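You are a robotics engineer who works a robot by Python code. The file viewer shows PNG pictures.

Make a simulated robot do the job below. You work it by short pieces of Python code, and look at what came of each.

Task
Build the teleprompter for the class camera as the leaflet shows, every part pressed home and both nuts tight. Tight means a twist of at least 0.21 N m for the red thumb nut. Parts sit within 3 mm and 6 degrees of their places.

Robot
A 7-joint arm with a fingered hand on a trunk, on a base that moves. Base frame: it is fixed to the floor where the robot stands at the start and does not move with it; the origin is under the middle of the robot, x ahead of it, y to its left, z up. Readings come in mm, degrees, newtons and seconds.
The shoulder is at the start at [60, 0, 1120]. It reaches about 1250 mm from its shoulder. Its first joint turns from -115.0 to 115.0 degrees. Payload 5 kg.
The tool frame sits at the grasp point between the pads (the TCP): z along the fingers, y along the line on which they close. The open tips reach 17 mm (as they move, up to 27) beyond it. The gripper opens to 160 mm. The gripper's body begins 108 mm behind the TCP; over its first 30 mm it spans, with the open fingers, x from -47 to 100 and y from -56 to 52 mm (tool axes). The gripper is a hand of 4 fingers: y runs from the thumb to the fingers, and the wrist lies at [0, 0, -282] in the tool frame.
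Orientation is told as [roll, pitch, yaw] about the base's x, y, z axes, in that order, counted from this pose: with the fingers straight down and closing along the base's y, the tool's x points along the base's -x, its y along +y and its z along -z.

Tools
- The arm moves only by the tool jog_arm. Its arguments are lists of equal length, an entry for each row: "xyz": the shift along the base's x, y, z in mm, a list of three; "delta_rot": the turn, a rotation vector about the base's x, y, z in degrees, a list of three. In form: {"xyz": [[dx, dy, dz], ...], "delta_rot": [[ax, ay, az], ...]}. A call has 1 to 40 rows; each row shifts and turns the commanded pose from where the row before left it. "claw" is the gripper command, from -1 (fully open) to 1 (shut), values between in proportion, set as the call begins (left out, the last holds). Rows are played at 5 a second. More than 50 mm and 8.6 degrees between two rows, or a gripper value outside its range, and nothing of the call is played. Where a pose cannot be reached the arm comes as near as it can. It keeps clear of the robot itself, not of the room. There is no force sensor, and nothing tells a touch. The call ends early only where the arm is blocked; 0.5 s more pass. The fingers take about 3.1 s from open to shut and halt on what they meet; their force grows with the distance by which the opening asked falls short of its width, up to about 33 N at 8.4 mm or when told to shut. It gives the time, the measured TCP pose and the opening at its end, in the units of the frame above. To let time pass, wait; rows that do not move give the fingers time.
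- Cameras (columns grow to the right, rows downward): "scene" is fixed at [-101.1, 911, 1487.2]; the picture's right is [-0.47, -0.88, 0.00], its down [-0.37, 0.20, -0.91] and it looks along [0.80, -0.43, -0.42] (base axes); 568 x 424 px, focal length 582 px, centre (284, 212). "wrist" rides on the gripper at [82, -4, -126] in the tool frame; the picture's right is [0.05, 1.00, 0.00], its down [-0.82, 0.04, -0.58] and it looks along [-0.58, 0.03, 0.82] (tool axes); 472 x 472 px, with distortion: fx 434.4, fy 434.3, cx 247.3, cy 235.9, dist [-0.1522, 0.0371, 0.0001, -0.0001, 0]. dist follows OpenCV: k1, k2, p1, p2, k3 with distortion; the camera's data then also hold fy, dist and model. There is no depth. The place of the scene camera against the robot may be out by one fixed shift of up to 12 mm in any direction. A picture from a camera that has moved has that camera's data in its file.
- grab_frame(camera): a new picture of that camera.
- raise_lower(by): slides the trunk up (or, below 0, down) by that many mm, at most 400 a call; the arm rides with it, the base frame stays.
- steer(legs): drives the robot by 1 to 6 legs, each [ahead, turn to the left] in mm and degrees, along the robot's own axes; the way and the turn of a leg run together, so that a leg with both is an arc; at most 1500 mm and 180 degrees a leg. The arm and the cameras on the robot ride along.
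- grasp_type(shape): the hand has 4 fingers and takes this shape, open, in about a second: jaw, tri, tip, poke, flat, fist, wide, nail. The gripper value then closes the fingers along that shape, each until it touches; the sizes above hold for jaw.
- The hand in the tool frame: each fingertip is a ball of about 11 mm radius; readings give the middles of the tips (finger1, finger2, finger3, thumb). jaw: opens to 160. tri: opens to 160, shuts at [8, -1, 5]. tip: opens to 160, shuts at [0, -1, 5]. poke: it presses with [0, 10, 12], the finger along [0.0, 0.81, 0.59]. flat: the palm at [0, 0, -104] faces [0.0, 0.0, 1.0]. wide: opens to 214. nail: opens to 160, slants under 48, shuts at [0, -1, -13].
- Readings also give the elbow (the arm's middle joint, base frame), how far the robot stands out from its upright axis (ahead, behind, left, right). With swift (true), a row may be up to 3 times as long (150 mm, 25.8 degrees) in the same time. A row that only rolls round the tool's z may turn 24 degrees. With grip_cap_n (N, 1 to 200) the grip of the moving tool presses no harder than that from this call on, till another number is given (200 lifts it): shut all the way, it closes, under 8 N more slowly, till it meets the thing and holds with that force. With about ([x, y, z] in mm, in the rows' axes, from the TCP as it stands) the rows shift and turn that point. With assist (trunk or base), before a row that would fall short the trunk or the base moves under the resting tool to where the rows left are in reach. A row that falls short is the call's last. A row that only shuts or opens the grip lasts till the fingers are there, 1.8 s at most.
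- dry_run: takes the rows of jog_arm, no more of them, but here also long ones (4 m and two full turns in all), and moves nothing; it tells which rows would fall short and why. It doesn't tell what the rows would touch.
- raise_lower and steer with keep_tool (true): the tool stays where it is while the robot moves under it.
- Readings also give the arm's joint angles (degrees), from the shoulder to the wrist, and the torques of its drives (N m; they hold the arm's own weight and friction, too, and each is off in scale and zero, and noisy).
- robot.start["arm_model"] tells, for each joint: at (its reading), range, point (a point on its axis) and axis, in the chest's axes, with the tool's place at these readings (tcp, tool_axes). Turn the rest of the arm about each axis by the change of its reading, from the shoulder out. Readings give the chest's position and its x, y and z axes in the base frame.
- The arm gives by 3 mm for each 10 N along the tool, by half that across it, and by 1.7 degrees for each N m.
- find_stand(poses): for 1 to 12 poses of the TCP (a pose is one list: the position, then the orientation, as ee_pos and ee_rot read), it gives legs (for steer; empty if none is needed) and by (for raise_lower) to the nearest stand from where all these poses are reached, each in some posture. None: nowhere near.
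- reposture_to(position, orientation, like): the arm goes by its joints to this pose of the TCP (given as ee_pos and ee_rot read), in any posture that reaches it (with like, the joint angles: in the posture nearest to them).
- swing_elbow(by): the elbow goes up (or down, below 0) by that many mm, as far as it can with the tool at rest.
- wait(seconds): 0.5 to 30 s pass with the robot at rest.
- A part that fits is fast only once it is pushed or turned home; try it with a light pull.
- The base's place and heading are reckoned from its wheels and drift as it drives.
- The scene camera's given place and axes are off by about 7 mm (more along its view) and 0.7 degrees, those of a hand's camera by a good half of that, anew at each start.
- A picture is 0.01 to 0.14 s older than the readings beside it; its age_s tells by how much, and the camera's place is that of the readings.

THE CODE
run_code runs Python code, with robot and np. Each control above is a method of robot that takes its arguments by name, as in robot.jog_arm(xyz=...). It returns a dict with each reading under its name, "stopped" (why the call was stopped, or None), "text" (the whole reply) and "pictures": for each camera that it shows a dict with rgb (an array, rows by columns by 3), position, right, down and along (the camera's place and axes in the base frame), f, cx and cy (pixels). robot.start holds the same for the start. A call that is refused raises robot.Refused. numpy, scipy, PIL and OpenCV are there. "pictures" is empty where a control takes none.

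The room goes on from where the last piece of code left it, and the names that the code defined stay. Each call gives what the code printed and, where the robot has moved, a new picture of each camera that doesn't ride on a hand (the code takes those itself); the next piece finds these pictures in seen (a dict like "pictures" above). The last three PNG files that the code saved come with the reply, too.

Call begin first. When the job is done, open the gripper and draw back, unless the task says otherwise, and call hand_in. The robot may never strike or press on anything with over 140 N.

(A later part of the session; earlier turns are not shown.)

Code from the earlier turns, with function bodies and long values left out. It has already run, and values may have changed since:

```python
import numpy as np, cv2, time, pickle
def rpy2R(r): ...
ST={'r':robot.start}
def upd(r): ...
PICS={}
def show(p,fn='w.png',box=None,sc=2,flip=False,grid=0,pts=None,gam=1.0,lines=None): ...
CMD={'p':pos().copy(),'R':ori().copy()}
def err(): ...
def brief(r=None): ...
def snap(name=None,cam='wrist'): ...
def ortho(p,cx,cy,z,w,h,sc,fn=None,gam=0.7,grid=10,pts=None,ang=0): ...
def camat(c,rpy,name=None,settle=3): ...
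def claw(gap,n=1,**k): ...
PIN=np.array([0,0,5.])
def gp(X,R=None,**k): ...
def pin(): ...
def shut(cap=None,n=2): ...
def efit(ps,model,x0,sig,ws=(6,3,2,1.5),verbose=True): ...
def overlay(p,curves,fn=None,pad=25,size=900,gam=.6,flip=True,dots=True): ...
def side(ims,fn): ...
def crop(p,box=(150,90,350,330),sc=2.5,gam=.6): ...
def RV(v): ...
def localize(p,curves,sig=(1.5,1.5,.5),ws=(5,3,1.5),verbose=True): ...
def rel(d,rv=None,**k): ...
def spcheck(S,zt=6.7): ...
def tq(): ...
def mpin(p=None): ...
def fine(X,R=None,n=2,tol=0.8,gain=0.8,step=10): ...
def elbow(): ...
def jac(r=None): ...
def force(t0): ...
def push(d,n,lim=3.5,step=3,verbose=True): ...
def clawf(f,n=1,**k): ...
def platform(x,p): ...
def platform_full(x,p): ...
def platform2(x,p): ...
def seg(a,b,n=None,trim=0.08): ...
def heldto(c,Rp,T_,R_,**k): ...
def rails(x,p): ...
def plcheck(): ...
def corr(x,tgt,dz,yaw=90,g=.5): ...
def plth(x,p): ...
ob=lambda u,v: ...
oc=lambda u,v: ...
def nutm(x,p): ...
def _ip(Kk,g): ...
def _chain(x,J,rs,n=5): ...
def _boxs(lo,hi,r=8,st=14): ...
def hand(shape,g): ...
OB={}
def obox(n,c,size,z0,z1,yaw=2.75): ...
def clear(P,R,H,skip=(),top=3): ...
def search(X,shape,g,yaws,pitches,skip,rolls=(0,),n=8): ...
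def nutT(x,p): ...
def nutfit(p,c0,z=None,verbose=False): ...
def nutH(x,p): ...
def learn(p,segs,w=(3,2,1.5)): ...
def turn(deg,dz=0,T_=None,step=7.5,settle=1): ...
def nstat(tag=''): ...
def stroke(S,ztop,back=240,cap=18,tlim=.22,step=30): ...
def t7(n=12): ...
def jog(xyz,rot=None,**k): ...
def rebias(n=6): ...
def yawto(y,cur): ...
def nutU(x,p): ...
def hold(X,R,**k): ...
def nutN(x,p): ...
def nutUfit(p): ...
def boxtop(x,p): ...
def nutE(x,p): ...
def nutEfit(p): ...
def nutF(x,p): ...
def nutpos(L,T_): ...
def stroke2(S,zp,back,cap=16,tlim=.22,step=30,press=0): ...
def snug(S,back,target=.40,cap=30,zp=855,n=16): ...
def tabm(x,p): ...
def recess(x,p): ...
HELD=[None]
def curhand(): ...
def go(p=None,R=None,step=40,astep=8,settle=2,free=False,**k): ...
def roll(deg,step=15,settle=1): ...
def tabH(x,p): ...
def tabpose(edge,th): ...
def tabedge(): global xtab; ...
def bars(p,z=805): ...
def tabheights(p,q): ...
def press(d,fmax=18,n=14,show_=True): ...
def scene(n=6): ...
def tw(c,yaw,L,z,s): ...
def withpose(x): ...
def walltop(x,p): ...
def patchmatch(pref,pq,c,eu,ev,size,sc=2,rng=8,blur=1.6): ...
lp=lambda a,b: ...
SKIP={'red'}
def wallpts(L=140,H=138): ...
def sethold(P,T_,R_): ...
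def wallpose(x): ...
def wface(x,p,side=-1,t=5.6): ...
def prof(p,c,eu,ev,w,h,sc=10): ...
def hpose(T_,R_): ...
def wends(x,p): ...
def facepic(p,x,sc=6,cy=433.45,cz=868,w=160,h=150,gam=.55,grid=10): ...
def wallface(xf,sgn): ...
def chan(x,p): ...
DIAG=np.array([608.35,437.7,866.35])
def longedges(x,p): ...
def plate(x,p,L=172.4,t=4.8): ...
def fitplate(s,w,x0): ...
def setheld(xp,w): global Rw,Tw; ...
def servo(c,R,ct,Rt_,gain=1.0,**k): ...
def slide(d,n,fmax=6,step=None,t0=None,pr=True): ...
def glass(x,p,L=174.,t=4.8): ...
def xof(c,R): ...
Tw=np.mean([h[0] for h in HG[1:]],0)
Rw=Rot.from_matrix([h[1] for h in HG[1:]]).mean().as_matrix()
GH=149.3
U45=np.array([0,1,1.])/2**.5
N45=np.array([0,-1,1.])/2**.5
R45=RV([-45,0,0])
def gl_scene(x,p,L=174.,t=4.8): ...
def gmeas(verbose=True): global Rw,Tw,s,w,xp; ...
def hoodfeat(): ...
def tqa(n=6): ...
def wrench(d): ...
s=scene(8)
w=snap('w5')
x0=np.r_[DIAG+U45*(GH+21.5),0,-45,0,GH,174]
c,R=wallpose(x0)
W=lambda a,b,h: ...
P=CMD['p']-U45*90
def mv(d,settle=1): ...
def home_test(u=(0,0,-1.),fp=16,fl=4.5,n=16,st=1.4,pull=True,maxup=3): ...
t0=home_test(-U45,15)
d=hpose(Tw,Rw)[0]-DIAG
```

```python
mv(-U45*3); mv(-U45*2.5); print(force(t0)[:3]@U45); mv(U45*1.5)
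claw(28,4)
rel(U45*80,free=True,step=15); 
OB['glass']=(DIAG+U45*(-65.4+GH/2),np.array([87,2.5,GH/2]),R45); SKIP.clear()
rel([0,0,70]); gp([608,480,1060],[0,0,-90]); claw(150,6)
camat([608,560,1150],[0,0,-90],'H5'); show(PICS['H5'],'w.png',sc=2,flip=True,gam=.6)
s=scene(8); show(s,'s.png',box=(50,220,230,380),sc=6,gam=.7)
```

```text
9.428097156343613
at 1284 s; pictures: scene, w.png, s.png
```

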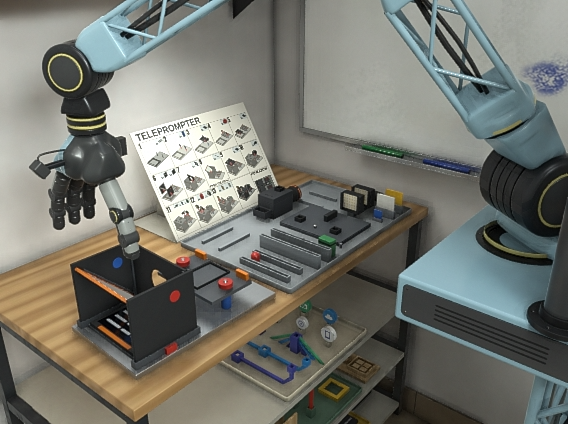

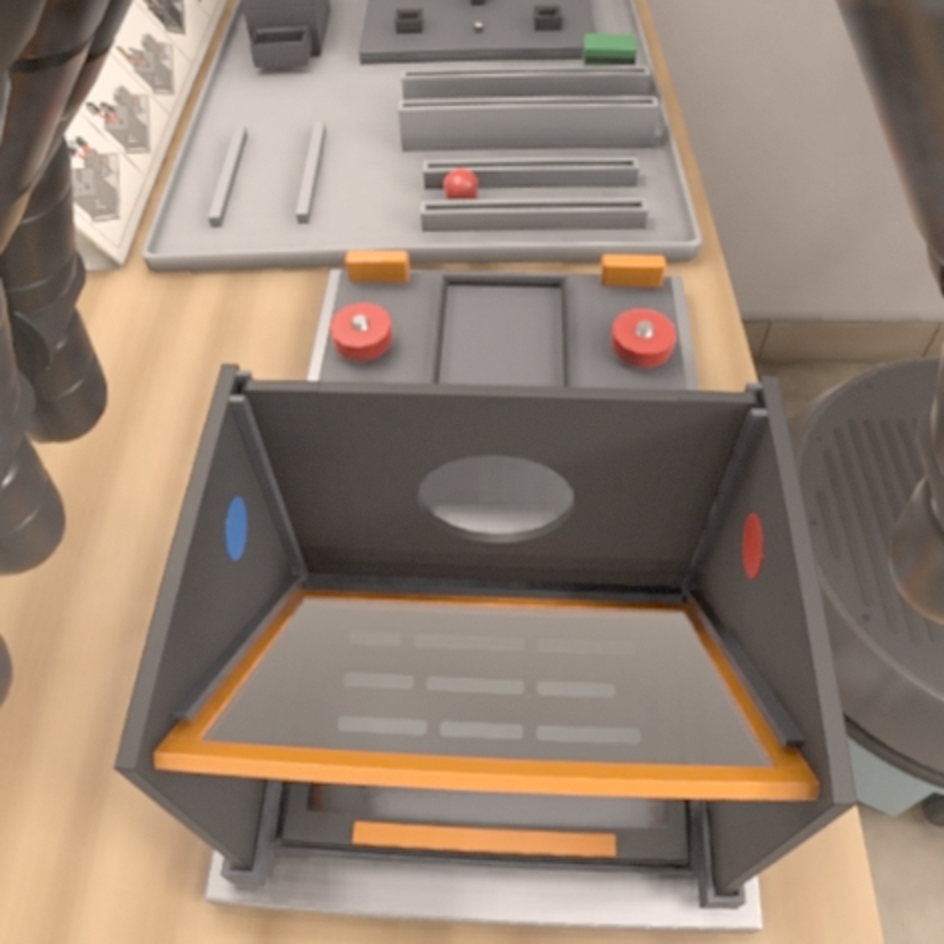

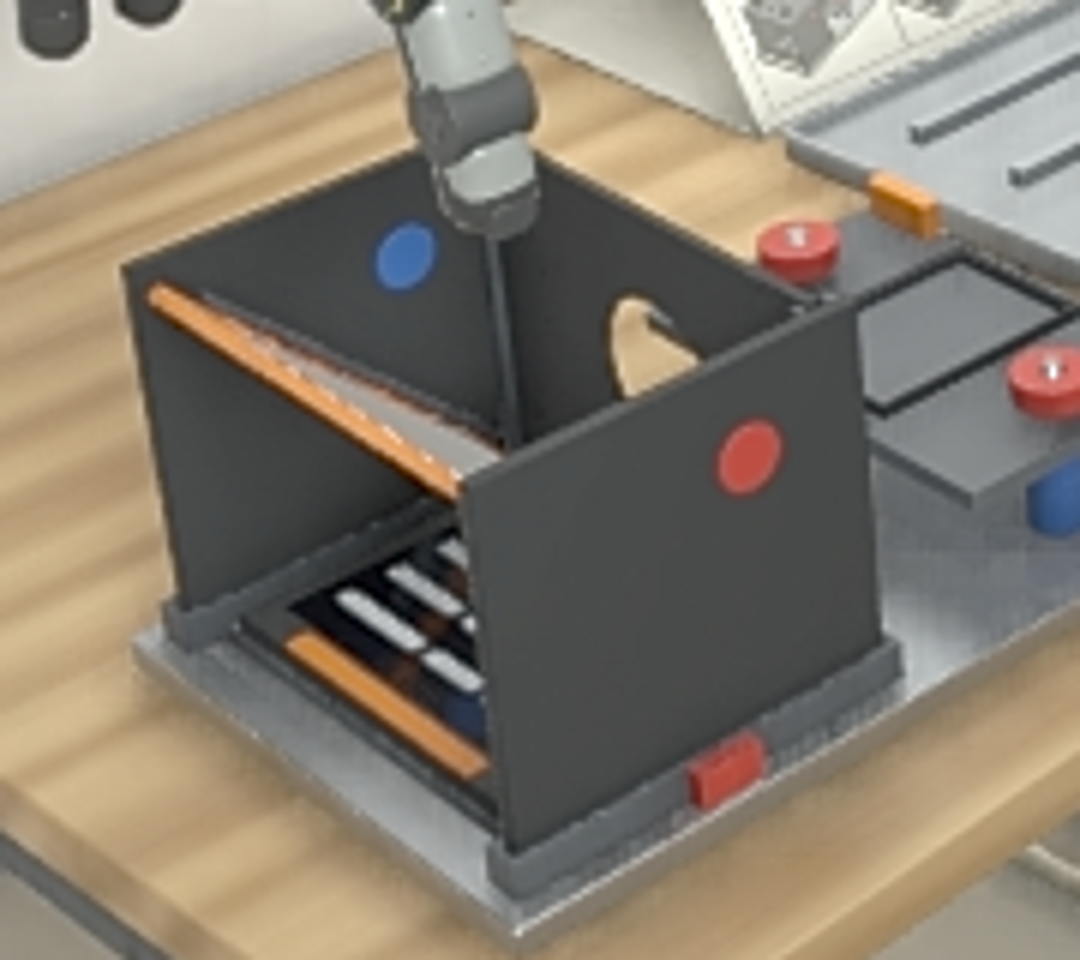

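```python
side([crop(PICS[k],(0,200,472,472),2,.9) for k in ['LF0_-115','LF0_-195']],'w.png')
side([crop(PICS[k],(0,0,472,472),2,.9) for k in ['LF1_40','LF1_-115']],'w2.png')
gp([608,300,1050],[0,0,-60],settle=0); gp([620,-50,1000],[0,0,0])
camat([500,-188,1040],[0,0,0],'R0'); camat([560,-188,1040],[0,0,0],'R1')
gp([630,-150,960],[0,0,-90]); camat([637,-60,1040],[0,0,-90],'R2')
side([crop(PICS[k],(0,0,472,472),1.4,.6) for k in ['R0','R1','R2']],'w3.png'); print(brief())
```

```text
t 1294.9 pos [ 639.57 -137.12  916.9 ] rpy [  2.4  -0.4 -89.9] gap 151.7 err [ 1.42 -0.01  0.42] [-0.4  -2.4   0.11] 
None
at 1295 s; pictures: scene, w.png, w2.png, w3.png
```

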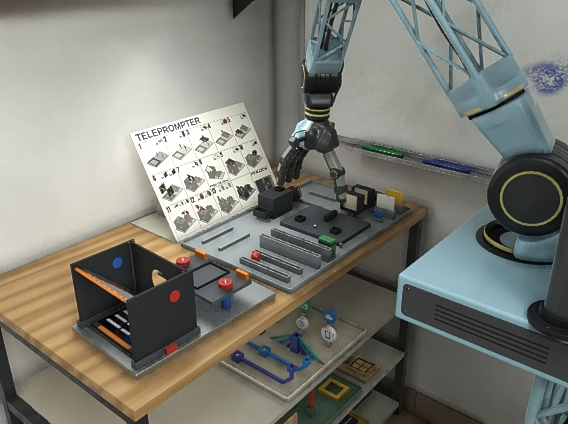

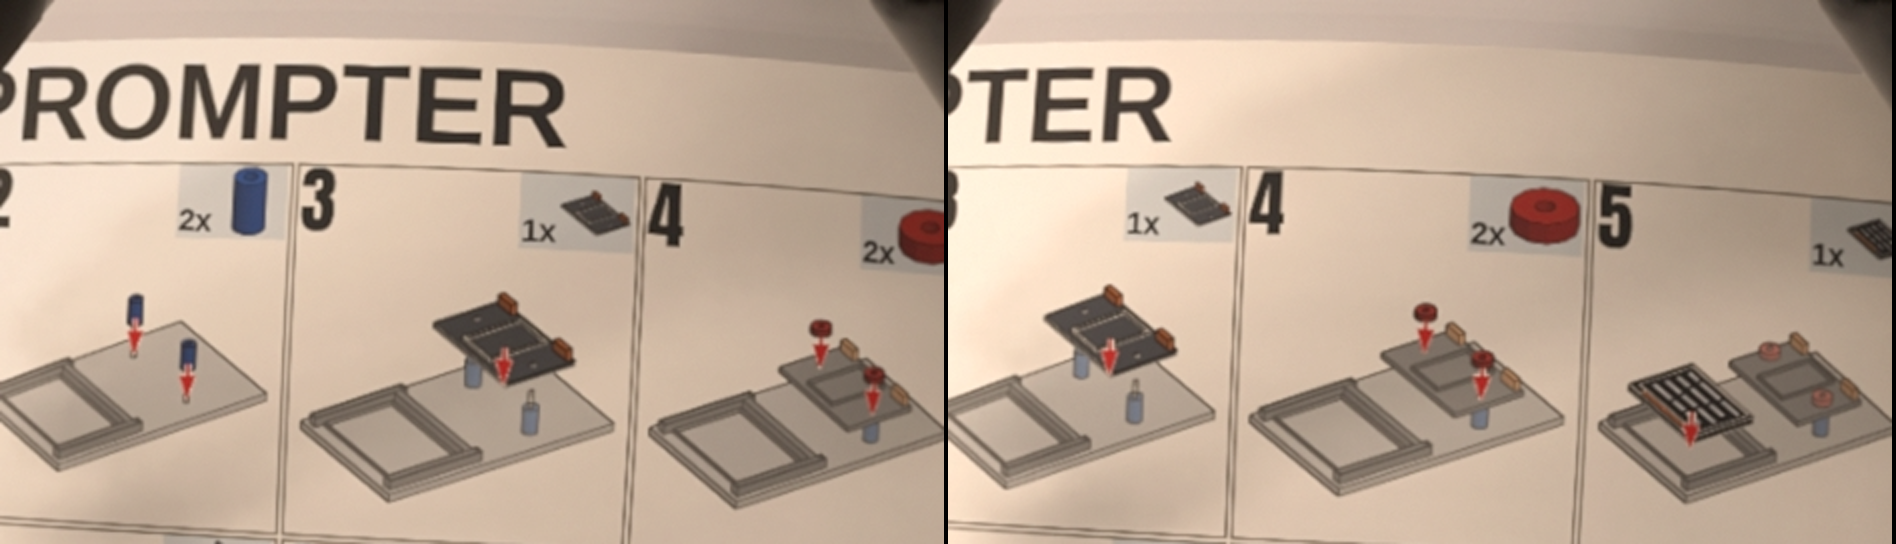

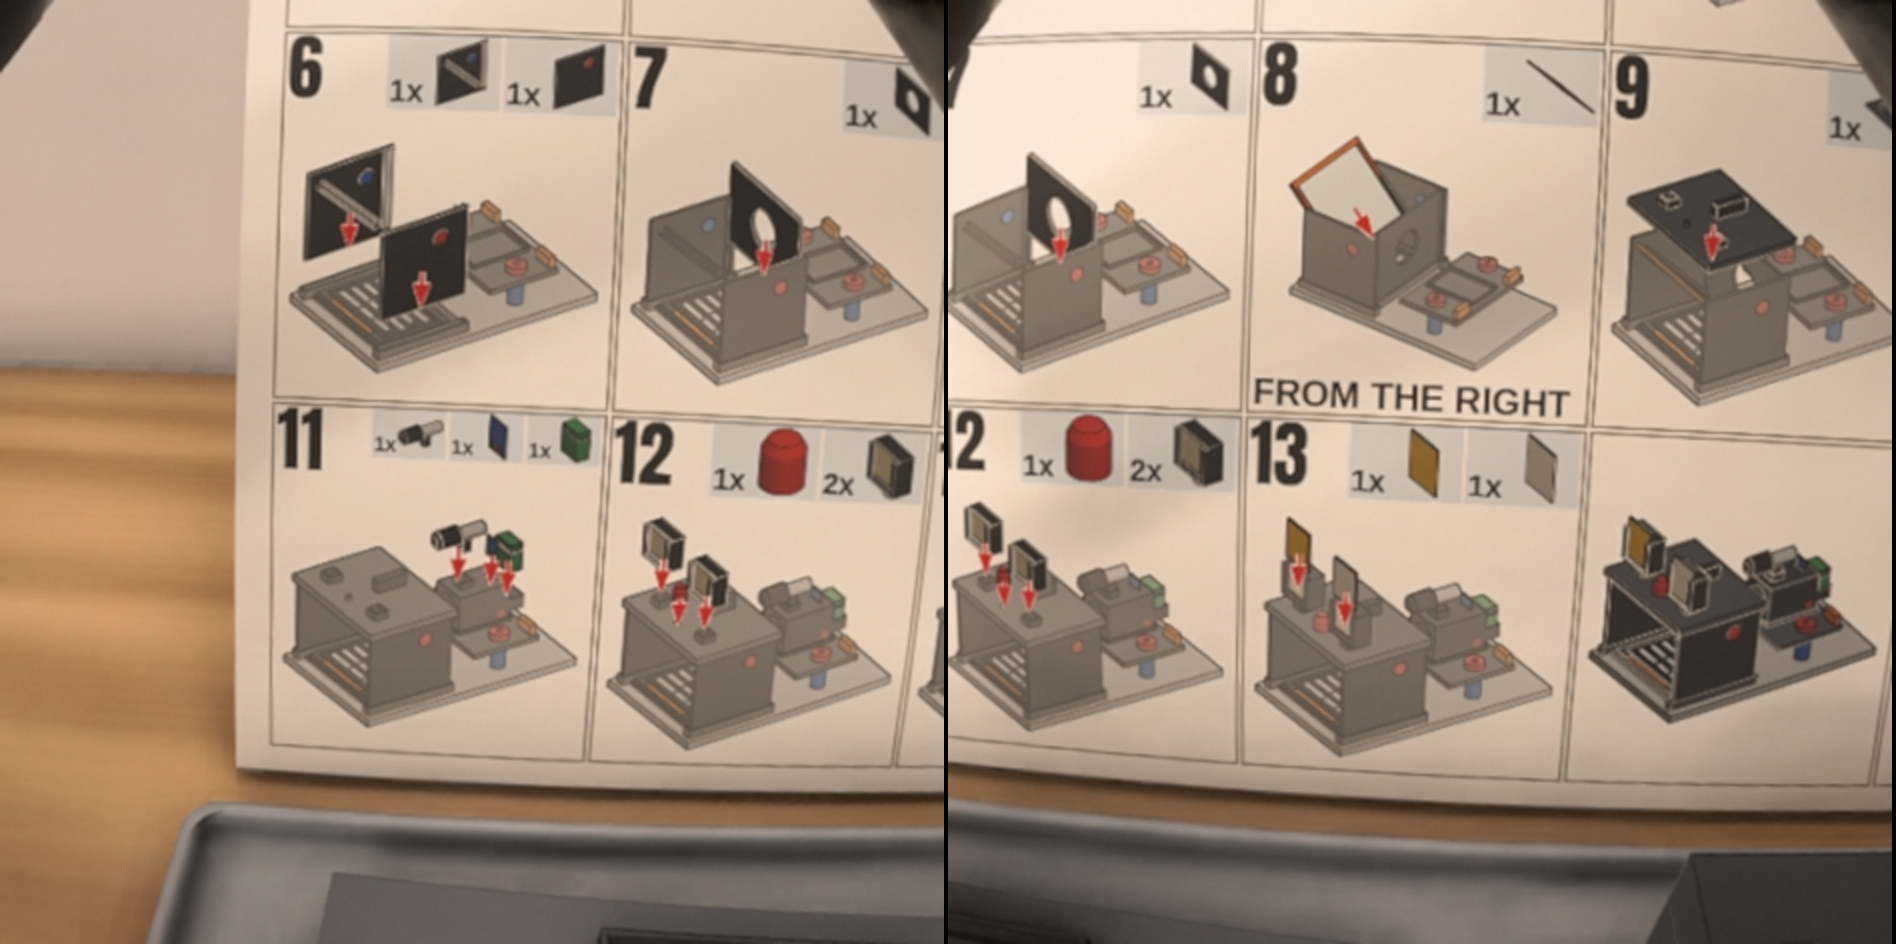

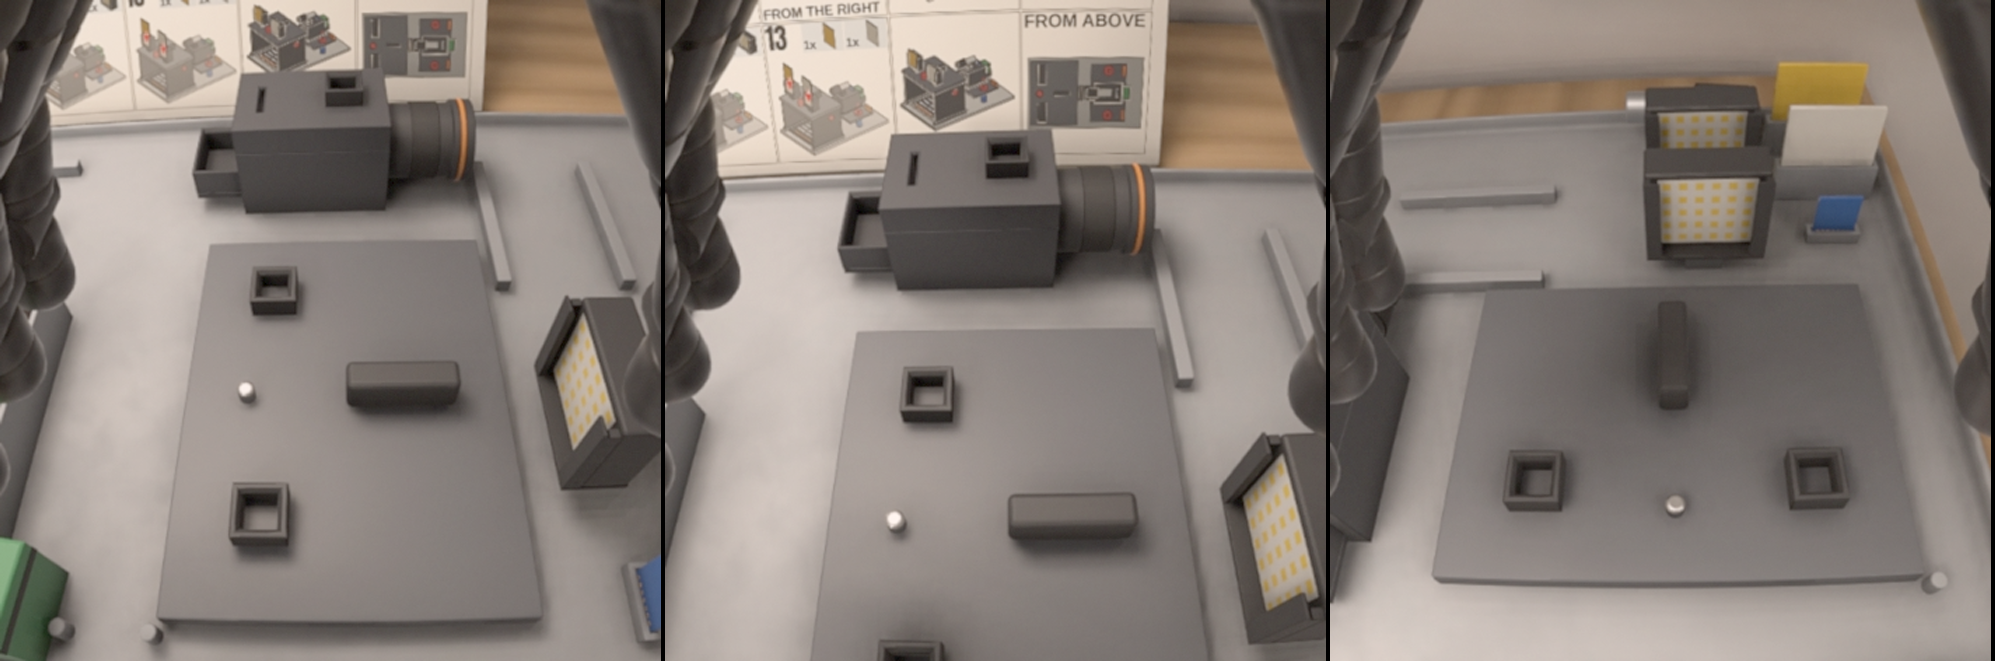

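```python
rebias(); 
import inspect
RP=[PICS[k] for k in ('R0','R1','R2')]
xroof=efit(RP,boxtop,[636.5,-188,797,198,147,2.75],[2,2,3,3,3,1],ws=(6,4,2,1.5))
ims=[ortho(p,xroof[0],xroof[1],xroof[2],170,220,4,None,gam=.55) for p in RP]; side(ims,'w.png')
```

```text
bias [ 0.81 -0.48 -0.32] [-0.31 -2.38  0.11]
fit [ 637.67 -189.12  796.56  196.03  147.94    2.71] med|res| 0.17 px, n 126/144
at 1298 s; pictures: scene
```

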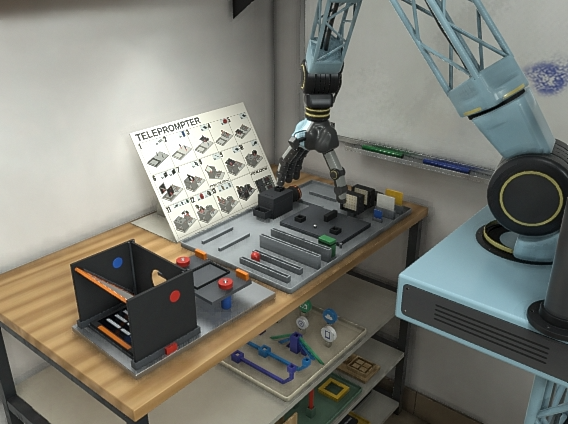

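```python
ims=[ortho(p,xroof[0],xroof[1],xroof[2],170,220,3.5,None,gam=.55) for p in RP]; side(ims,'r.png')
s=scene(8); show(s,'s.png',box=(245,175,365,255),sc=9,gam=.7)
```

```text
at 1298 s; pictures: r.png, s.png
```

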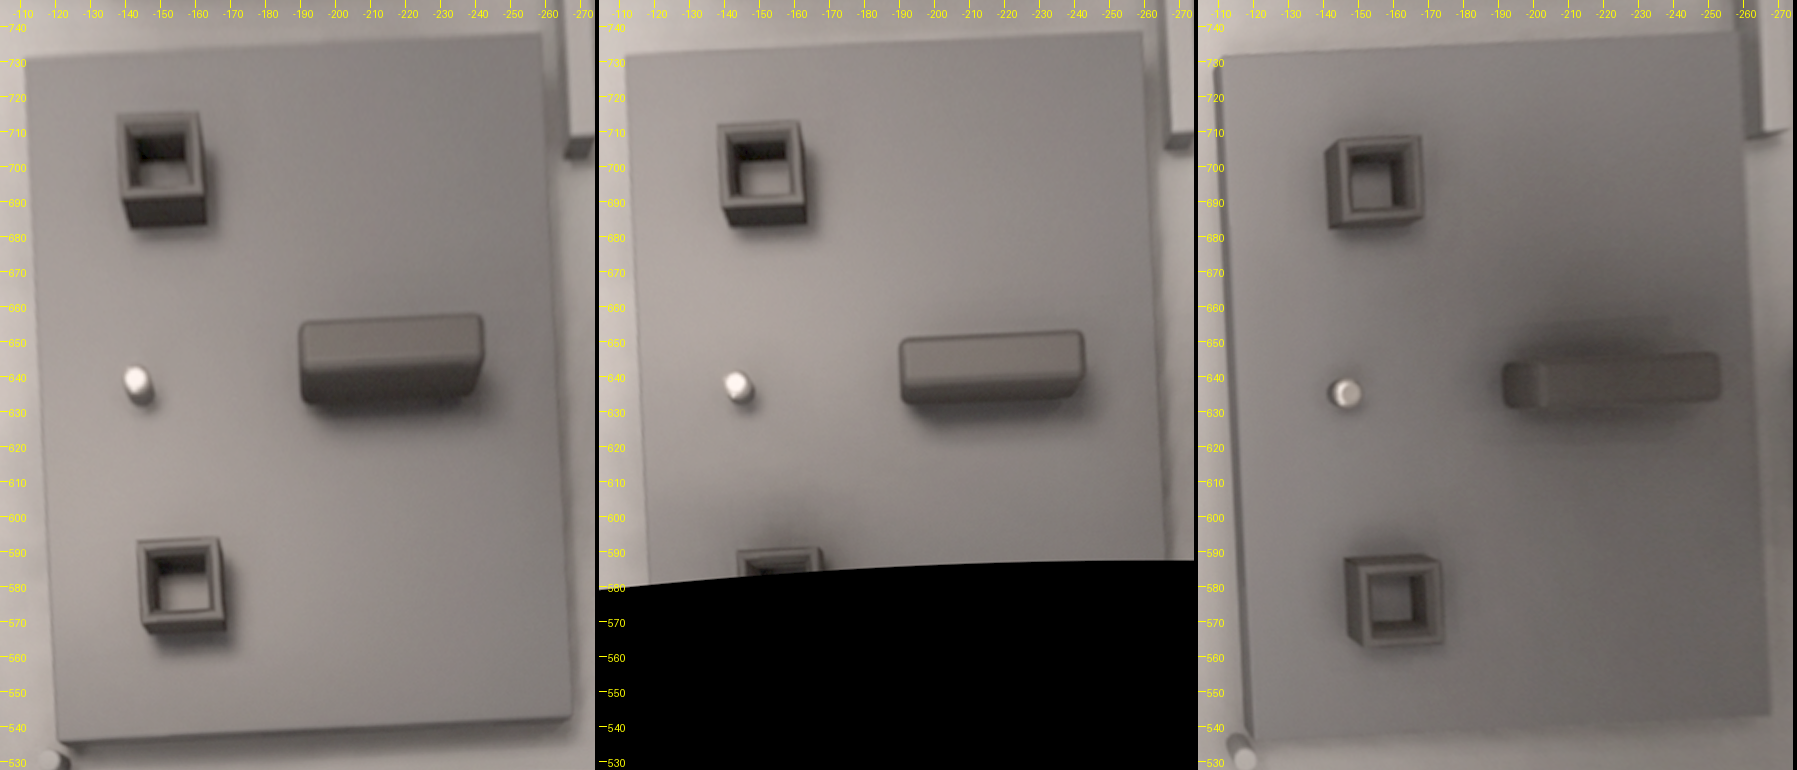

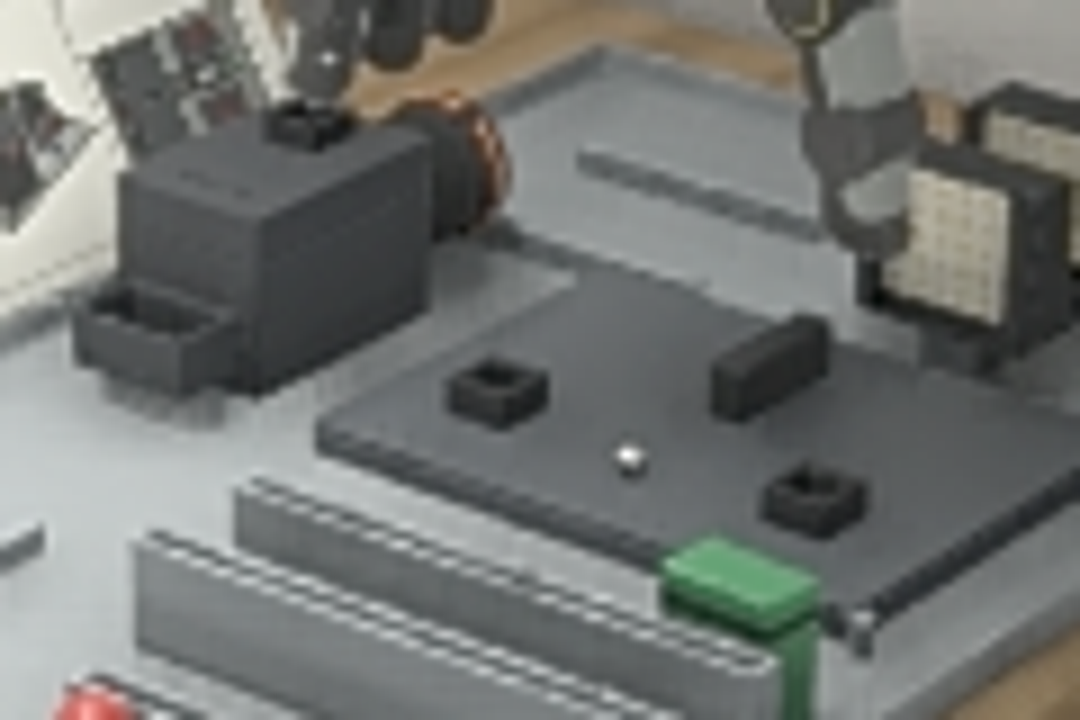

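```python
gp([638,-200,900],[0,0,-87.3])
upd(robot.grasp_type(shape='tri'))
for g in (60,30,14):
    claw(g,6); print(g,ST['r']['finger_gap'],ST['r']['fingertips'])
w=snap('w1'); show(w,'w.png',sc=2,flip=True,gam=.6)
s=scene(8); show(s,'s.png',box=(265,135,365,235),sc=9,gam=.7)
```

```text
60 60.2 [[30.2, 41.3, 5.2], [0.7, 39.9, 5.6], [-30.0, 125.5, -15.1], [-0.6, -42.7, 3.3]]
30 30.0 [[31.1, 24.9, 5.3], [0.5, 24.3, 5.5], [-30.0, 125.5, -15.1], [0.0, -27.0, 4.2]]
14 14.9 [[30.2, 17.8, 5.6], [0.7, 18.2, 5.7], [-29.8, 122.2, -14.3], [0.3, -18.8, 4.0]]
at 1308 s; pictures: scene, w.png, s.png
```

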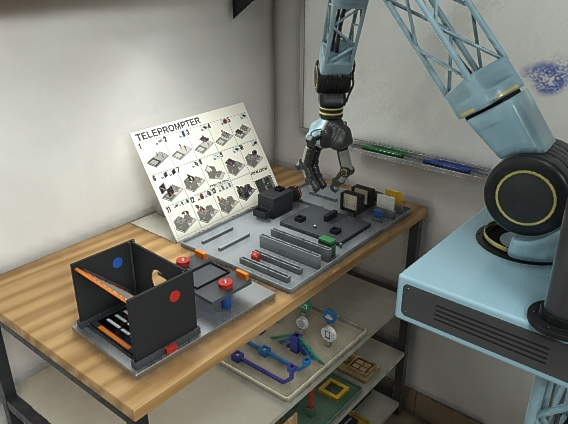

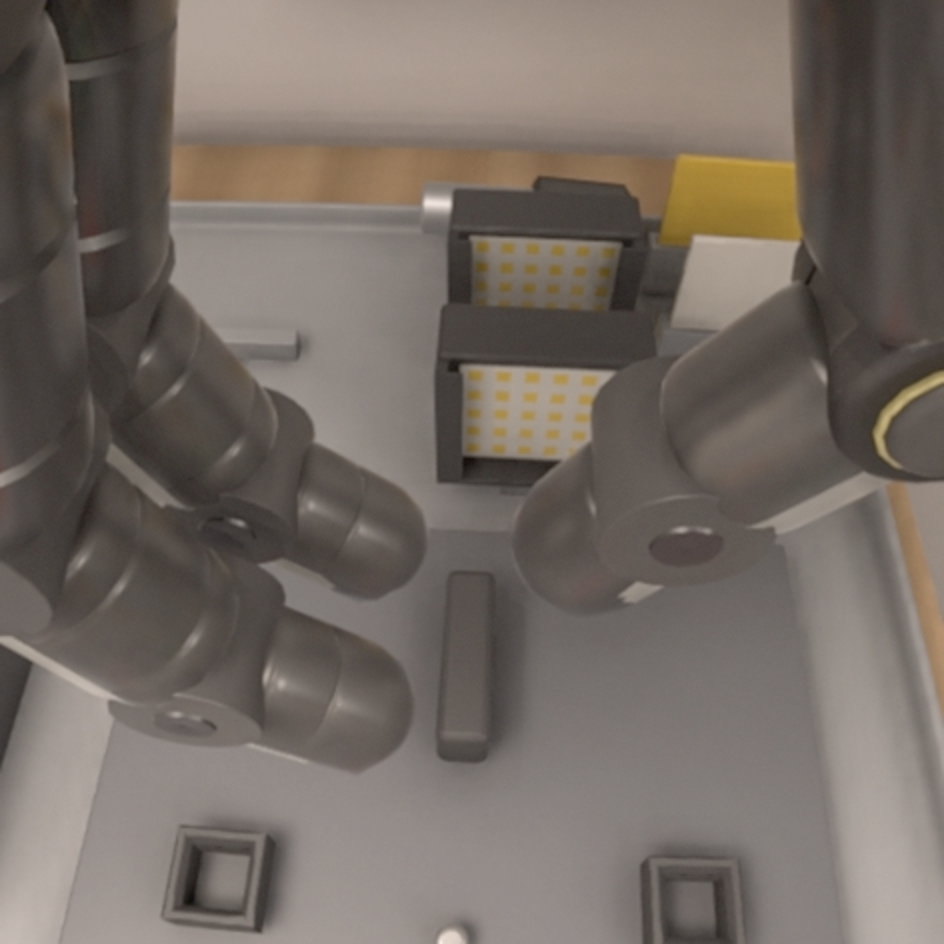

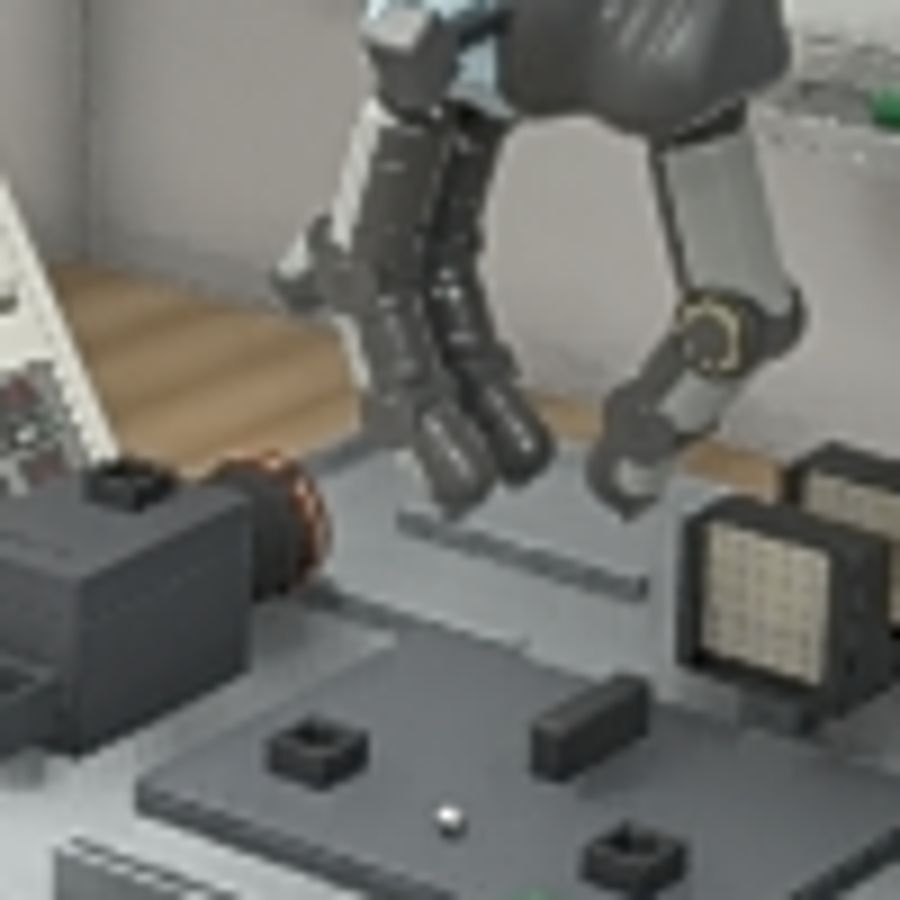

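```python
Rr=RV([0,0,2.71]); cr=np.array([xroof[0],xroof[1],xroof[2]])
def rfr(X): return Rr.T@(np.array(X)-cr)
RP=[PICS[k] for k in ('R0','R1','R2')]+[w]
def hsil(x,p):
    # silhouette edges of the handle's top
    cx,cy,z,lx,ly=x; W=lambda a,b:cr+Rr@np.array([cx+a*lx/2,cy+b*ly/2,z])
    v=Rr.T@(p['position']-W(0,0)); C=[]
    if v[0]<12: C.append(seg(W(1,-1),W(1,1),12,.15))
    if v[0]>-12: C.append(seg(W(-1,-1),W(-1,1),12,.15))
    if v[1]<30: C.append(seg(W(-1,1),W(1,1),5,.3))
    if v[1]>-30: C.append(seg(W(-1,-1),W(1,-1),5,.3))
    return C
xh=efit(RP,hsil,[0,-26,18,13.5,49],[1,2,3,1,2],ws=(4,3,2))
def sq(x,p):
    cx,cy,z,l=x; W=lambda a,b:cr+Rr@np.array([cx+a*l/2,cy+b*l/2,z])
    return [seg(W(-1,-1),W(1,-1),8,.15),seg(W(1,-1),W(1,1),8,.15),seg(W(1,1),W(-1,1),8,.15),seg(W(-1,1),W(-1,-1),8,.15)]
xs1=efit(RP[:3],sq,[58,35,11,22.5],[2,2,2,1],ws=(3,2,1.5)); xs2=efit([RP[0],RP[2]],sq,[-58,35,11,22.5],[2,2,2,1],ws=(3,2,1.5))
for i,p in enumerate(RP[:3]): overlay(p,hsil(xh,p)+sq(xs1,p),'g%d.png'%i,size=700)
```

```text
fit [  0.33 -25.16  18.39  12.7   49.28] med|res| 0.20 px, n 84/102
fit [58.05 34.61 12.22 22.52] med|res| 0.21 px, n 96/96
fit [-58.2   34.87  13.19  22.36] med|res| 0.11 px, n 64/64
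at 1308 s; pictures: g0.png, g1.png, g2.png
```

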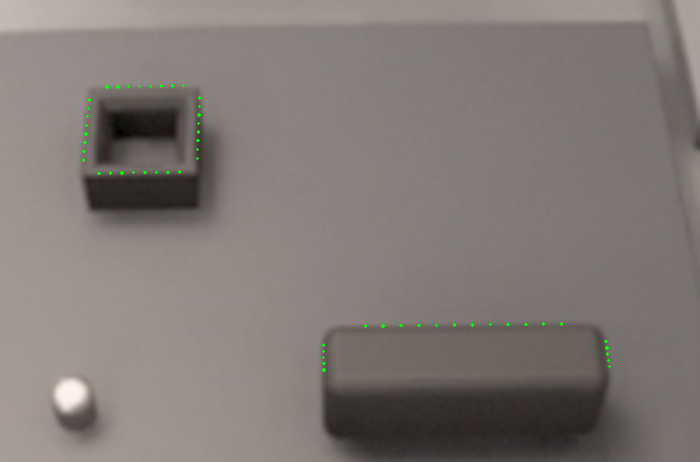

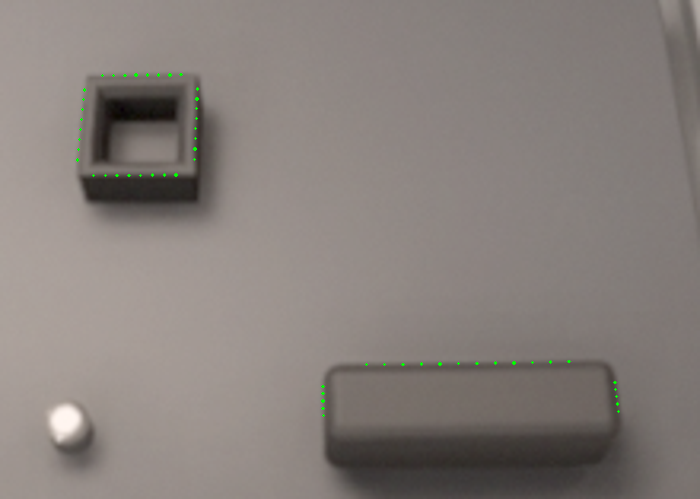

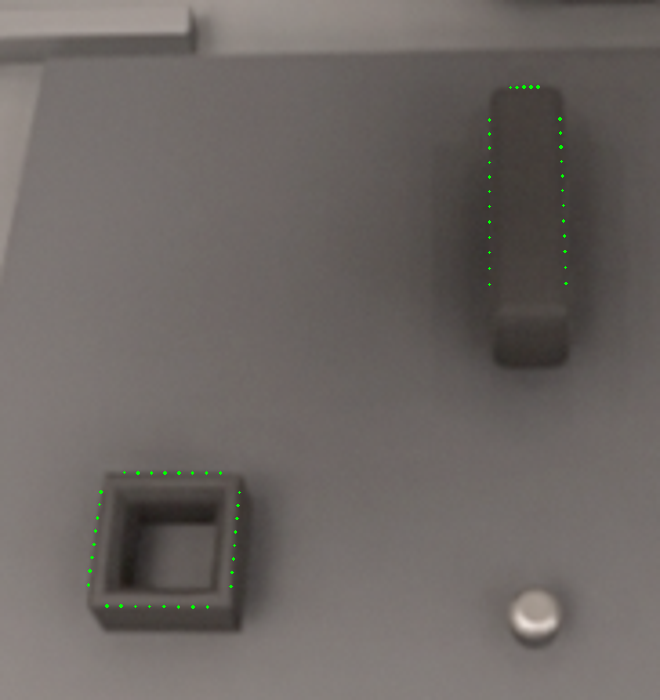

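```python
obox('roof',cr,(196,148),785,796.6,2.71); hc=cr+Rr@[0,-25.1,0]; obox('roofH',hc,(13,50),785,816,2.71)
G=hc+[0,0,13.3]; Rg=rpy2R([0,0,2.71])
print(G,clear(G-Rg@PIN,Rg,hand('tip',62),{'roofH','roof','floor'},5))
gp([638,-190,930],[0,0,-87.3]); upd(robot.grasp_type(shape='tip')); claw(62,5)
gp(G+[0,10,110],Rg); SKIP.clear(); SKIP.add('roofH'); gp(G+[0,0,35],Rg); print(brief(),mpin())
w=snap('w1'); show(w,'w.png',sc=2,flip=True,gam=.6)
xr1=efit(w,boxtop,xroof,[2,2,.05,.05,.05,.5],ws=(5,3,2))
```

```text
[ 638.86 -214.19  809.86] [(np.float64(-10.8), 'L1', 'thumb'), (np.float64(9.5), 'pin', 'f2'), (np.float64(16.2), 'table', 'f2'), (np.float64(19.0), 'sock2', 'f1idle'), (np.float64(19.2), 'sock1', 'f3idle')]
t 1317.2 pos [ 639.24 -213.02  850.7 ] rpy [-0.2  0.   3. ] gap 62.8 err [0.38 1.16 0.84] [-0.2  -0.01  0.29] 
None [ 638.94 -213.17  846.18]
fit [ 636.25 -188.04  796.55  196.03  147.93    2.73] med|res| 0.21 px, n 26/48
at 1317 s; pictures: scene, w.png
```

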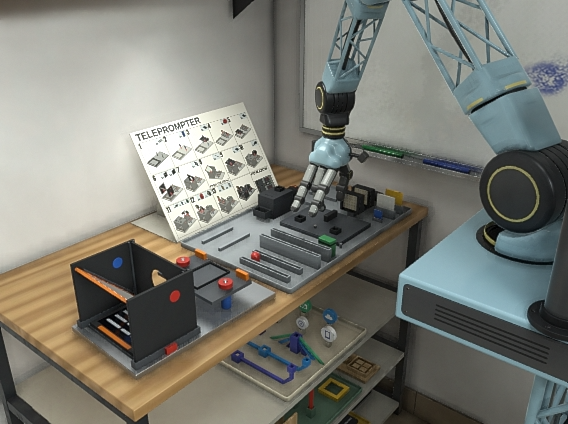

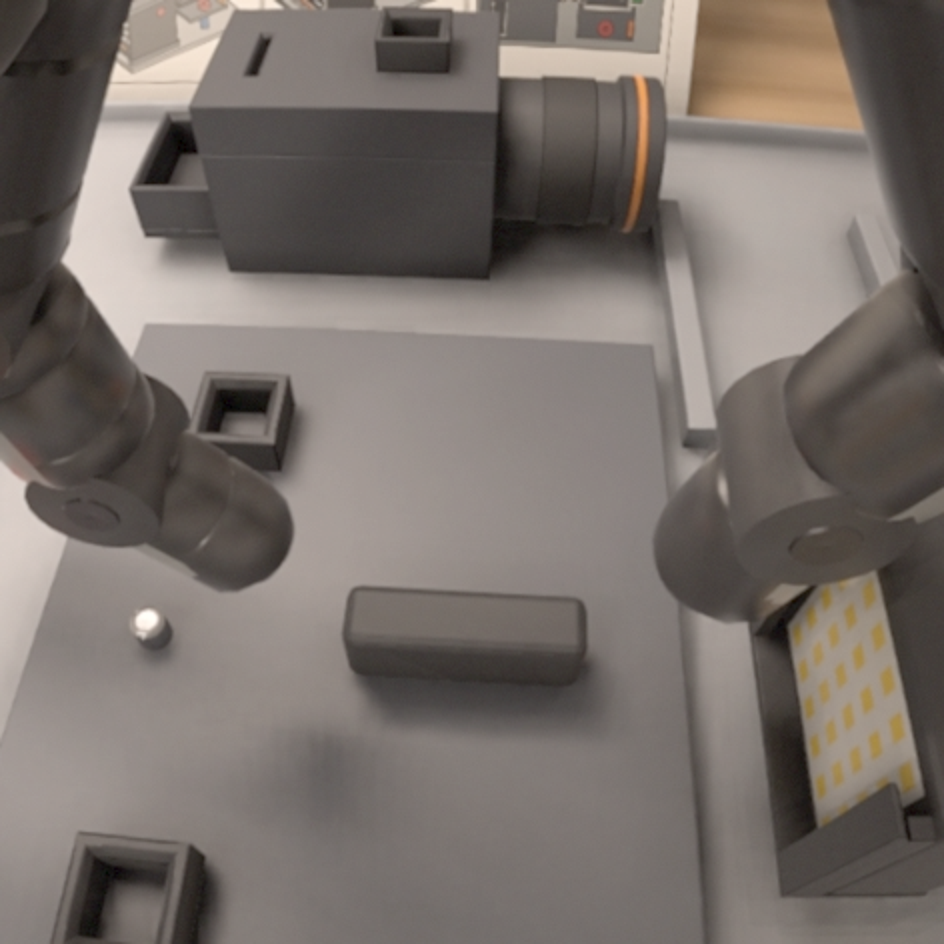

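```python
gp(G+[0,10,110]); upd(robot.grasp_type(shape='jaw')); claw(23,8)
Rg=rpy2R([1,0,2.71-90]); G=hc+[0,0,14.8]
print(clear(G-Rg@PIN,Rg,hand('jaw',23),{'roofH','roof','floor'},4))
gp(G+[0,10,90],Rg); gp(G+[0,0,24],Rg); print(brief(),mpin())
w=snap('w1'); show(w,'w.png',sc=2,flip=True,gam=.6)
xh1=efit(w,hsil,xh,[2,2,.05,.05,.05],ws=(5,3,2))
def socks(x,p):
    return sq([58.1+x[0],34.8+x[1],12.5,22.4],p)+sq([-58.1+x[0],34.8+x[1],12.5,22.4],p)
```

```text
[(np.float64(16.1), 'sock1', 'f1'), (np.float64(17.4), 'table', 'thumb'), (np.float64(24.8), 'L1', 'f3'), (np.float64(30.0), 'pin', 'f1')]
t 1327.0 pos [ 638.68 -212.51  841.7 ] rpy [  0.8   0.1 -86.8] gap 23.0 err [-0.1   1.68  1.34] [0.09 0.2  0.49] 
None [ 638.5  -213.51  836.55]
fit [  0.77 -23.6   18.39  12.7   49.28] med|res| 0.21 px, n 28/29
at 1327 s; pictures: scene, w.png
```

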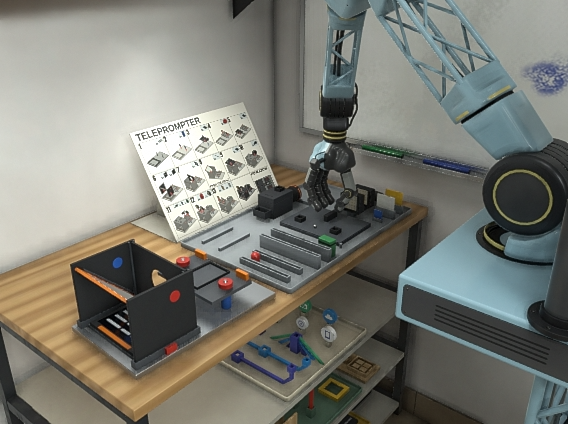

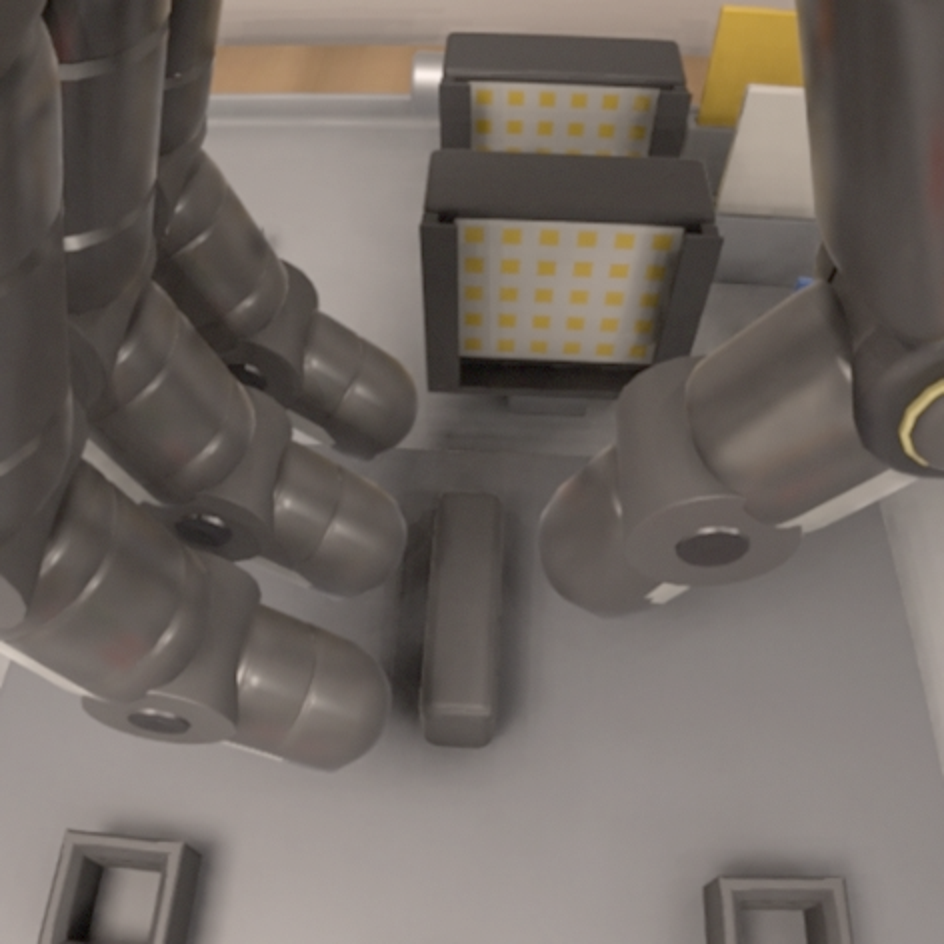

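```python
gp([639.7,-213.5,817],free=True,step=6); print(mpin()); t0=tq()
for i in range(10):
    mv([0,0,-1.0],2); f=force(t0)[:3]; print(pin()[2].round(1),mpin().round(1),f.round(1))
    if f[2]>3.5: break
w=snap('w1'); show(w,'w.png',sc=2,flip=True,gam=.6)
```

```text
[ 640.13 -212.61  818.44]
816.0 [ 640.2 -212.8  817.2] [-0.1 -0.6 -1.4]
815.0 [ 640.1 -212.8  817. ] [-0.5 -1.  -1.6]
814.0 [ 640.3 -213.5  814.9] [-0.4 -0.6 -1.5]
813.0 [ 640.1 -212.6  814. ] [-0.8 -1.1 -0.6]
812.0 [ 640.2 -212.7  814. ] [-0.3 -0.8 -1. ]
811.0 [ 640.  -213.3  812.6] [-0.2 -0.5 -0.9]
810.0 [ 640.8 -213.7  811.2] [-0.4 -0.2  0.2]
809.0 [ 640.8 -213.7  811. ] [-0.5 -0.5  1.1]
808.0 [ 640.8 -213.7  811. ] [-0.2 -0.5  1.9]
807.0 [ 641.3 -213.7  811.3] [-1.1 -0.7  5. ]
at 1335 s; pictures: scene, w.png
```

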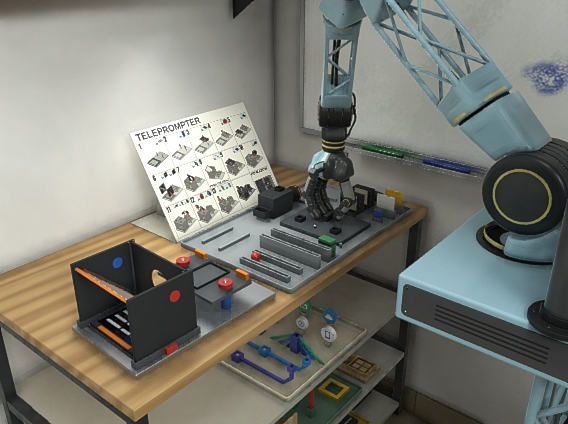

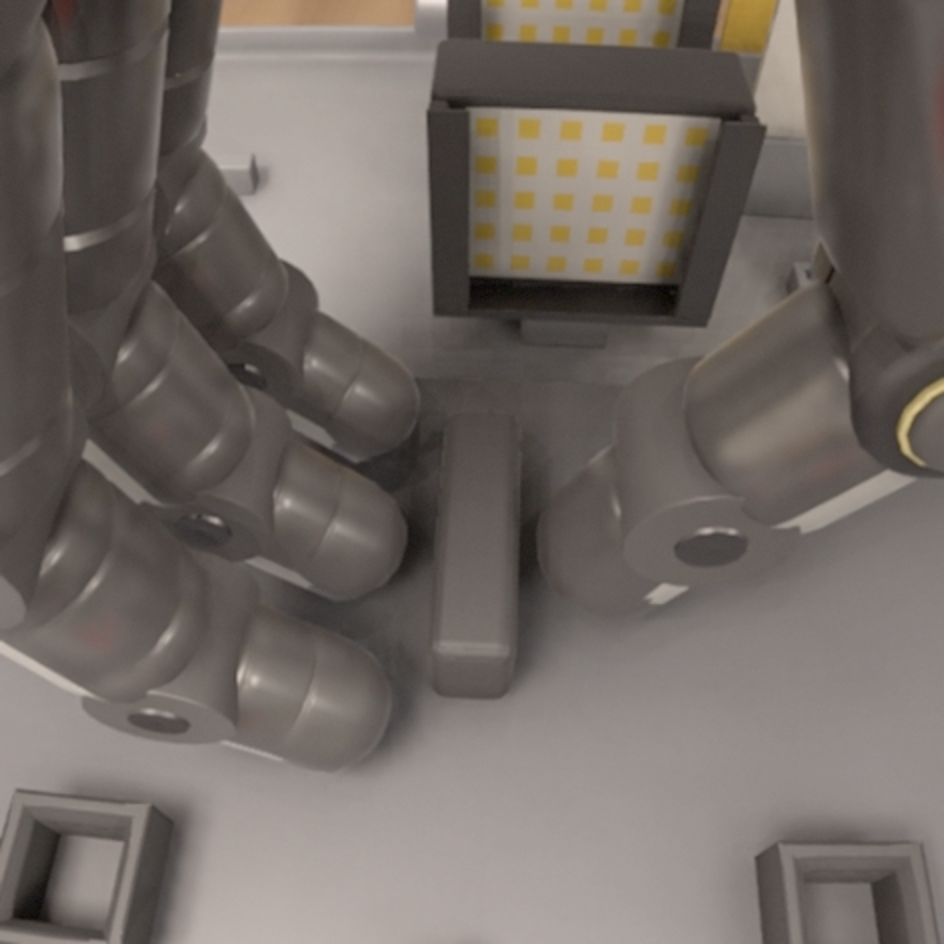

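```python
mv([-.5,0,3.7],2); print(mpin()); t0=tq()
shut(30,3); print(brief(), force(t0)[:3].round(1), ST['r']['fingertips'])
w2=snap('w2'); t0=tq()
for i in range(4):
    mv([0,0,4],1); print(mpin(),force(t0).round(2),ST['r']['finger_gap'])
w=snap('w3'); side([crop(w2,(0,0,472,472),2,.6),crop(w,(0,0,472,472),2,.6)],'w.png')
s=scene(8); show(s,'s.png',box=(265,165,385,255),sc=9,gam=.7)
```

```text
[ 638.8  -213.94  811.72]
t 1338.4 pos [ 638.22 -213.2   816.2 ] rpy [  0.9   0.  -86.8] gap 9.6 err [-0.89  0.31  0.5 ] [-0.01  0.1   0.49] 
None [ 0.7  0.  -3.2] [[29.5, 12.9, 5.3], [0.2, 15.0, 5.7], [-30.0, 12.6, 6.2], [0.6, -16.0, 3.5]]
[ 640.31 -213.67  816.46] [-0.51 -0.11  1.66  0.03 -0.13 -0.03] 9.6
[ 639.72 -214.02  818.57] [-0.03 -0.2  -1.07  0.02 -0.02 -0.01] 9.6
[ 639.77 -213.92  824.85] [-0.44  0.01  1.31 -0.01 -0.12 -0.09] 9.6
[ 640.48 -213.61  828.92] [-0.83 -0.31  2.67 -0.02 -0.04 -0.05] 9.6
at 1341 s; pictures: scene, w.png, s.png
```

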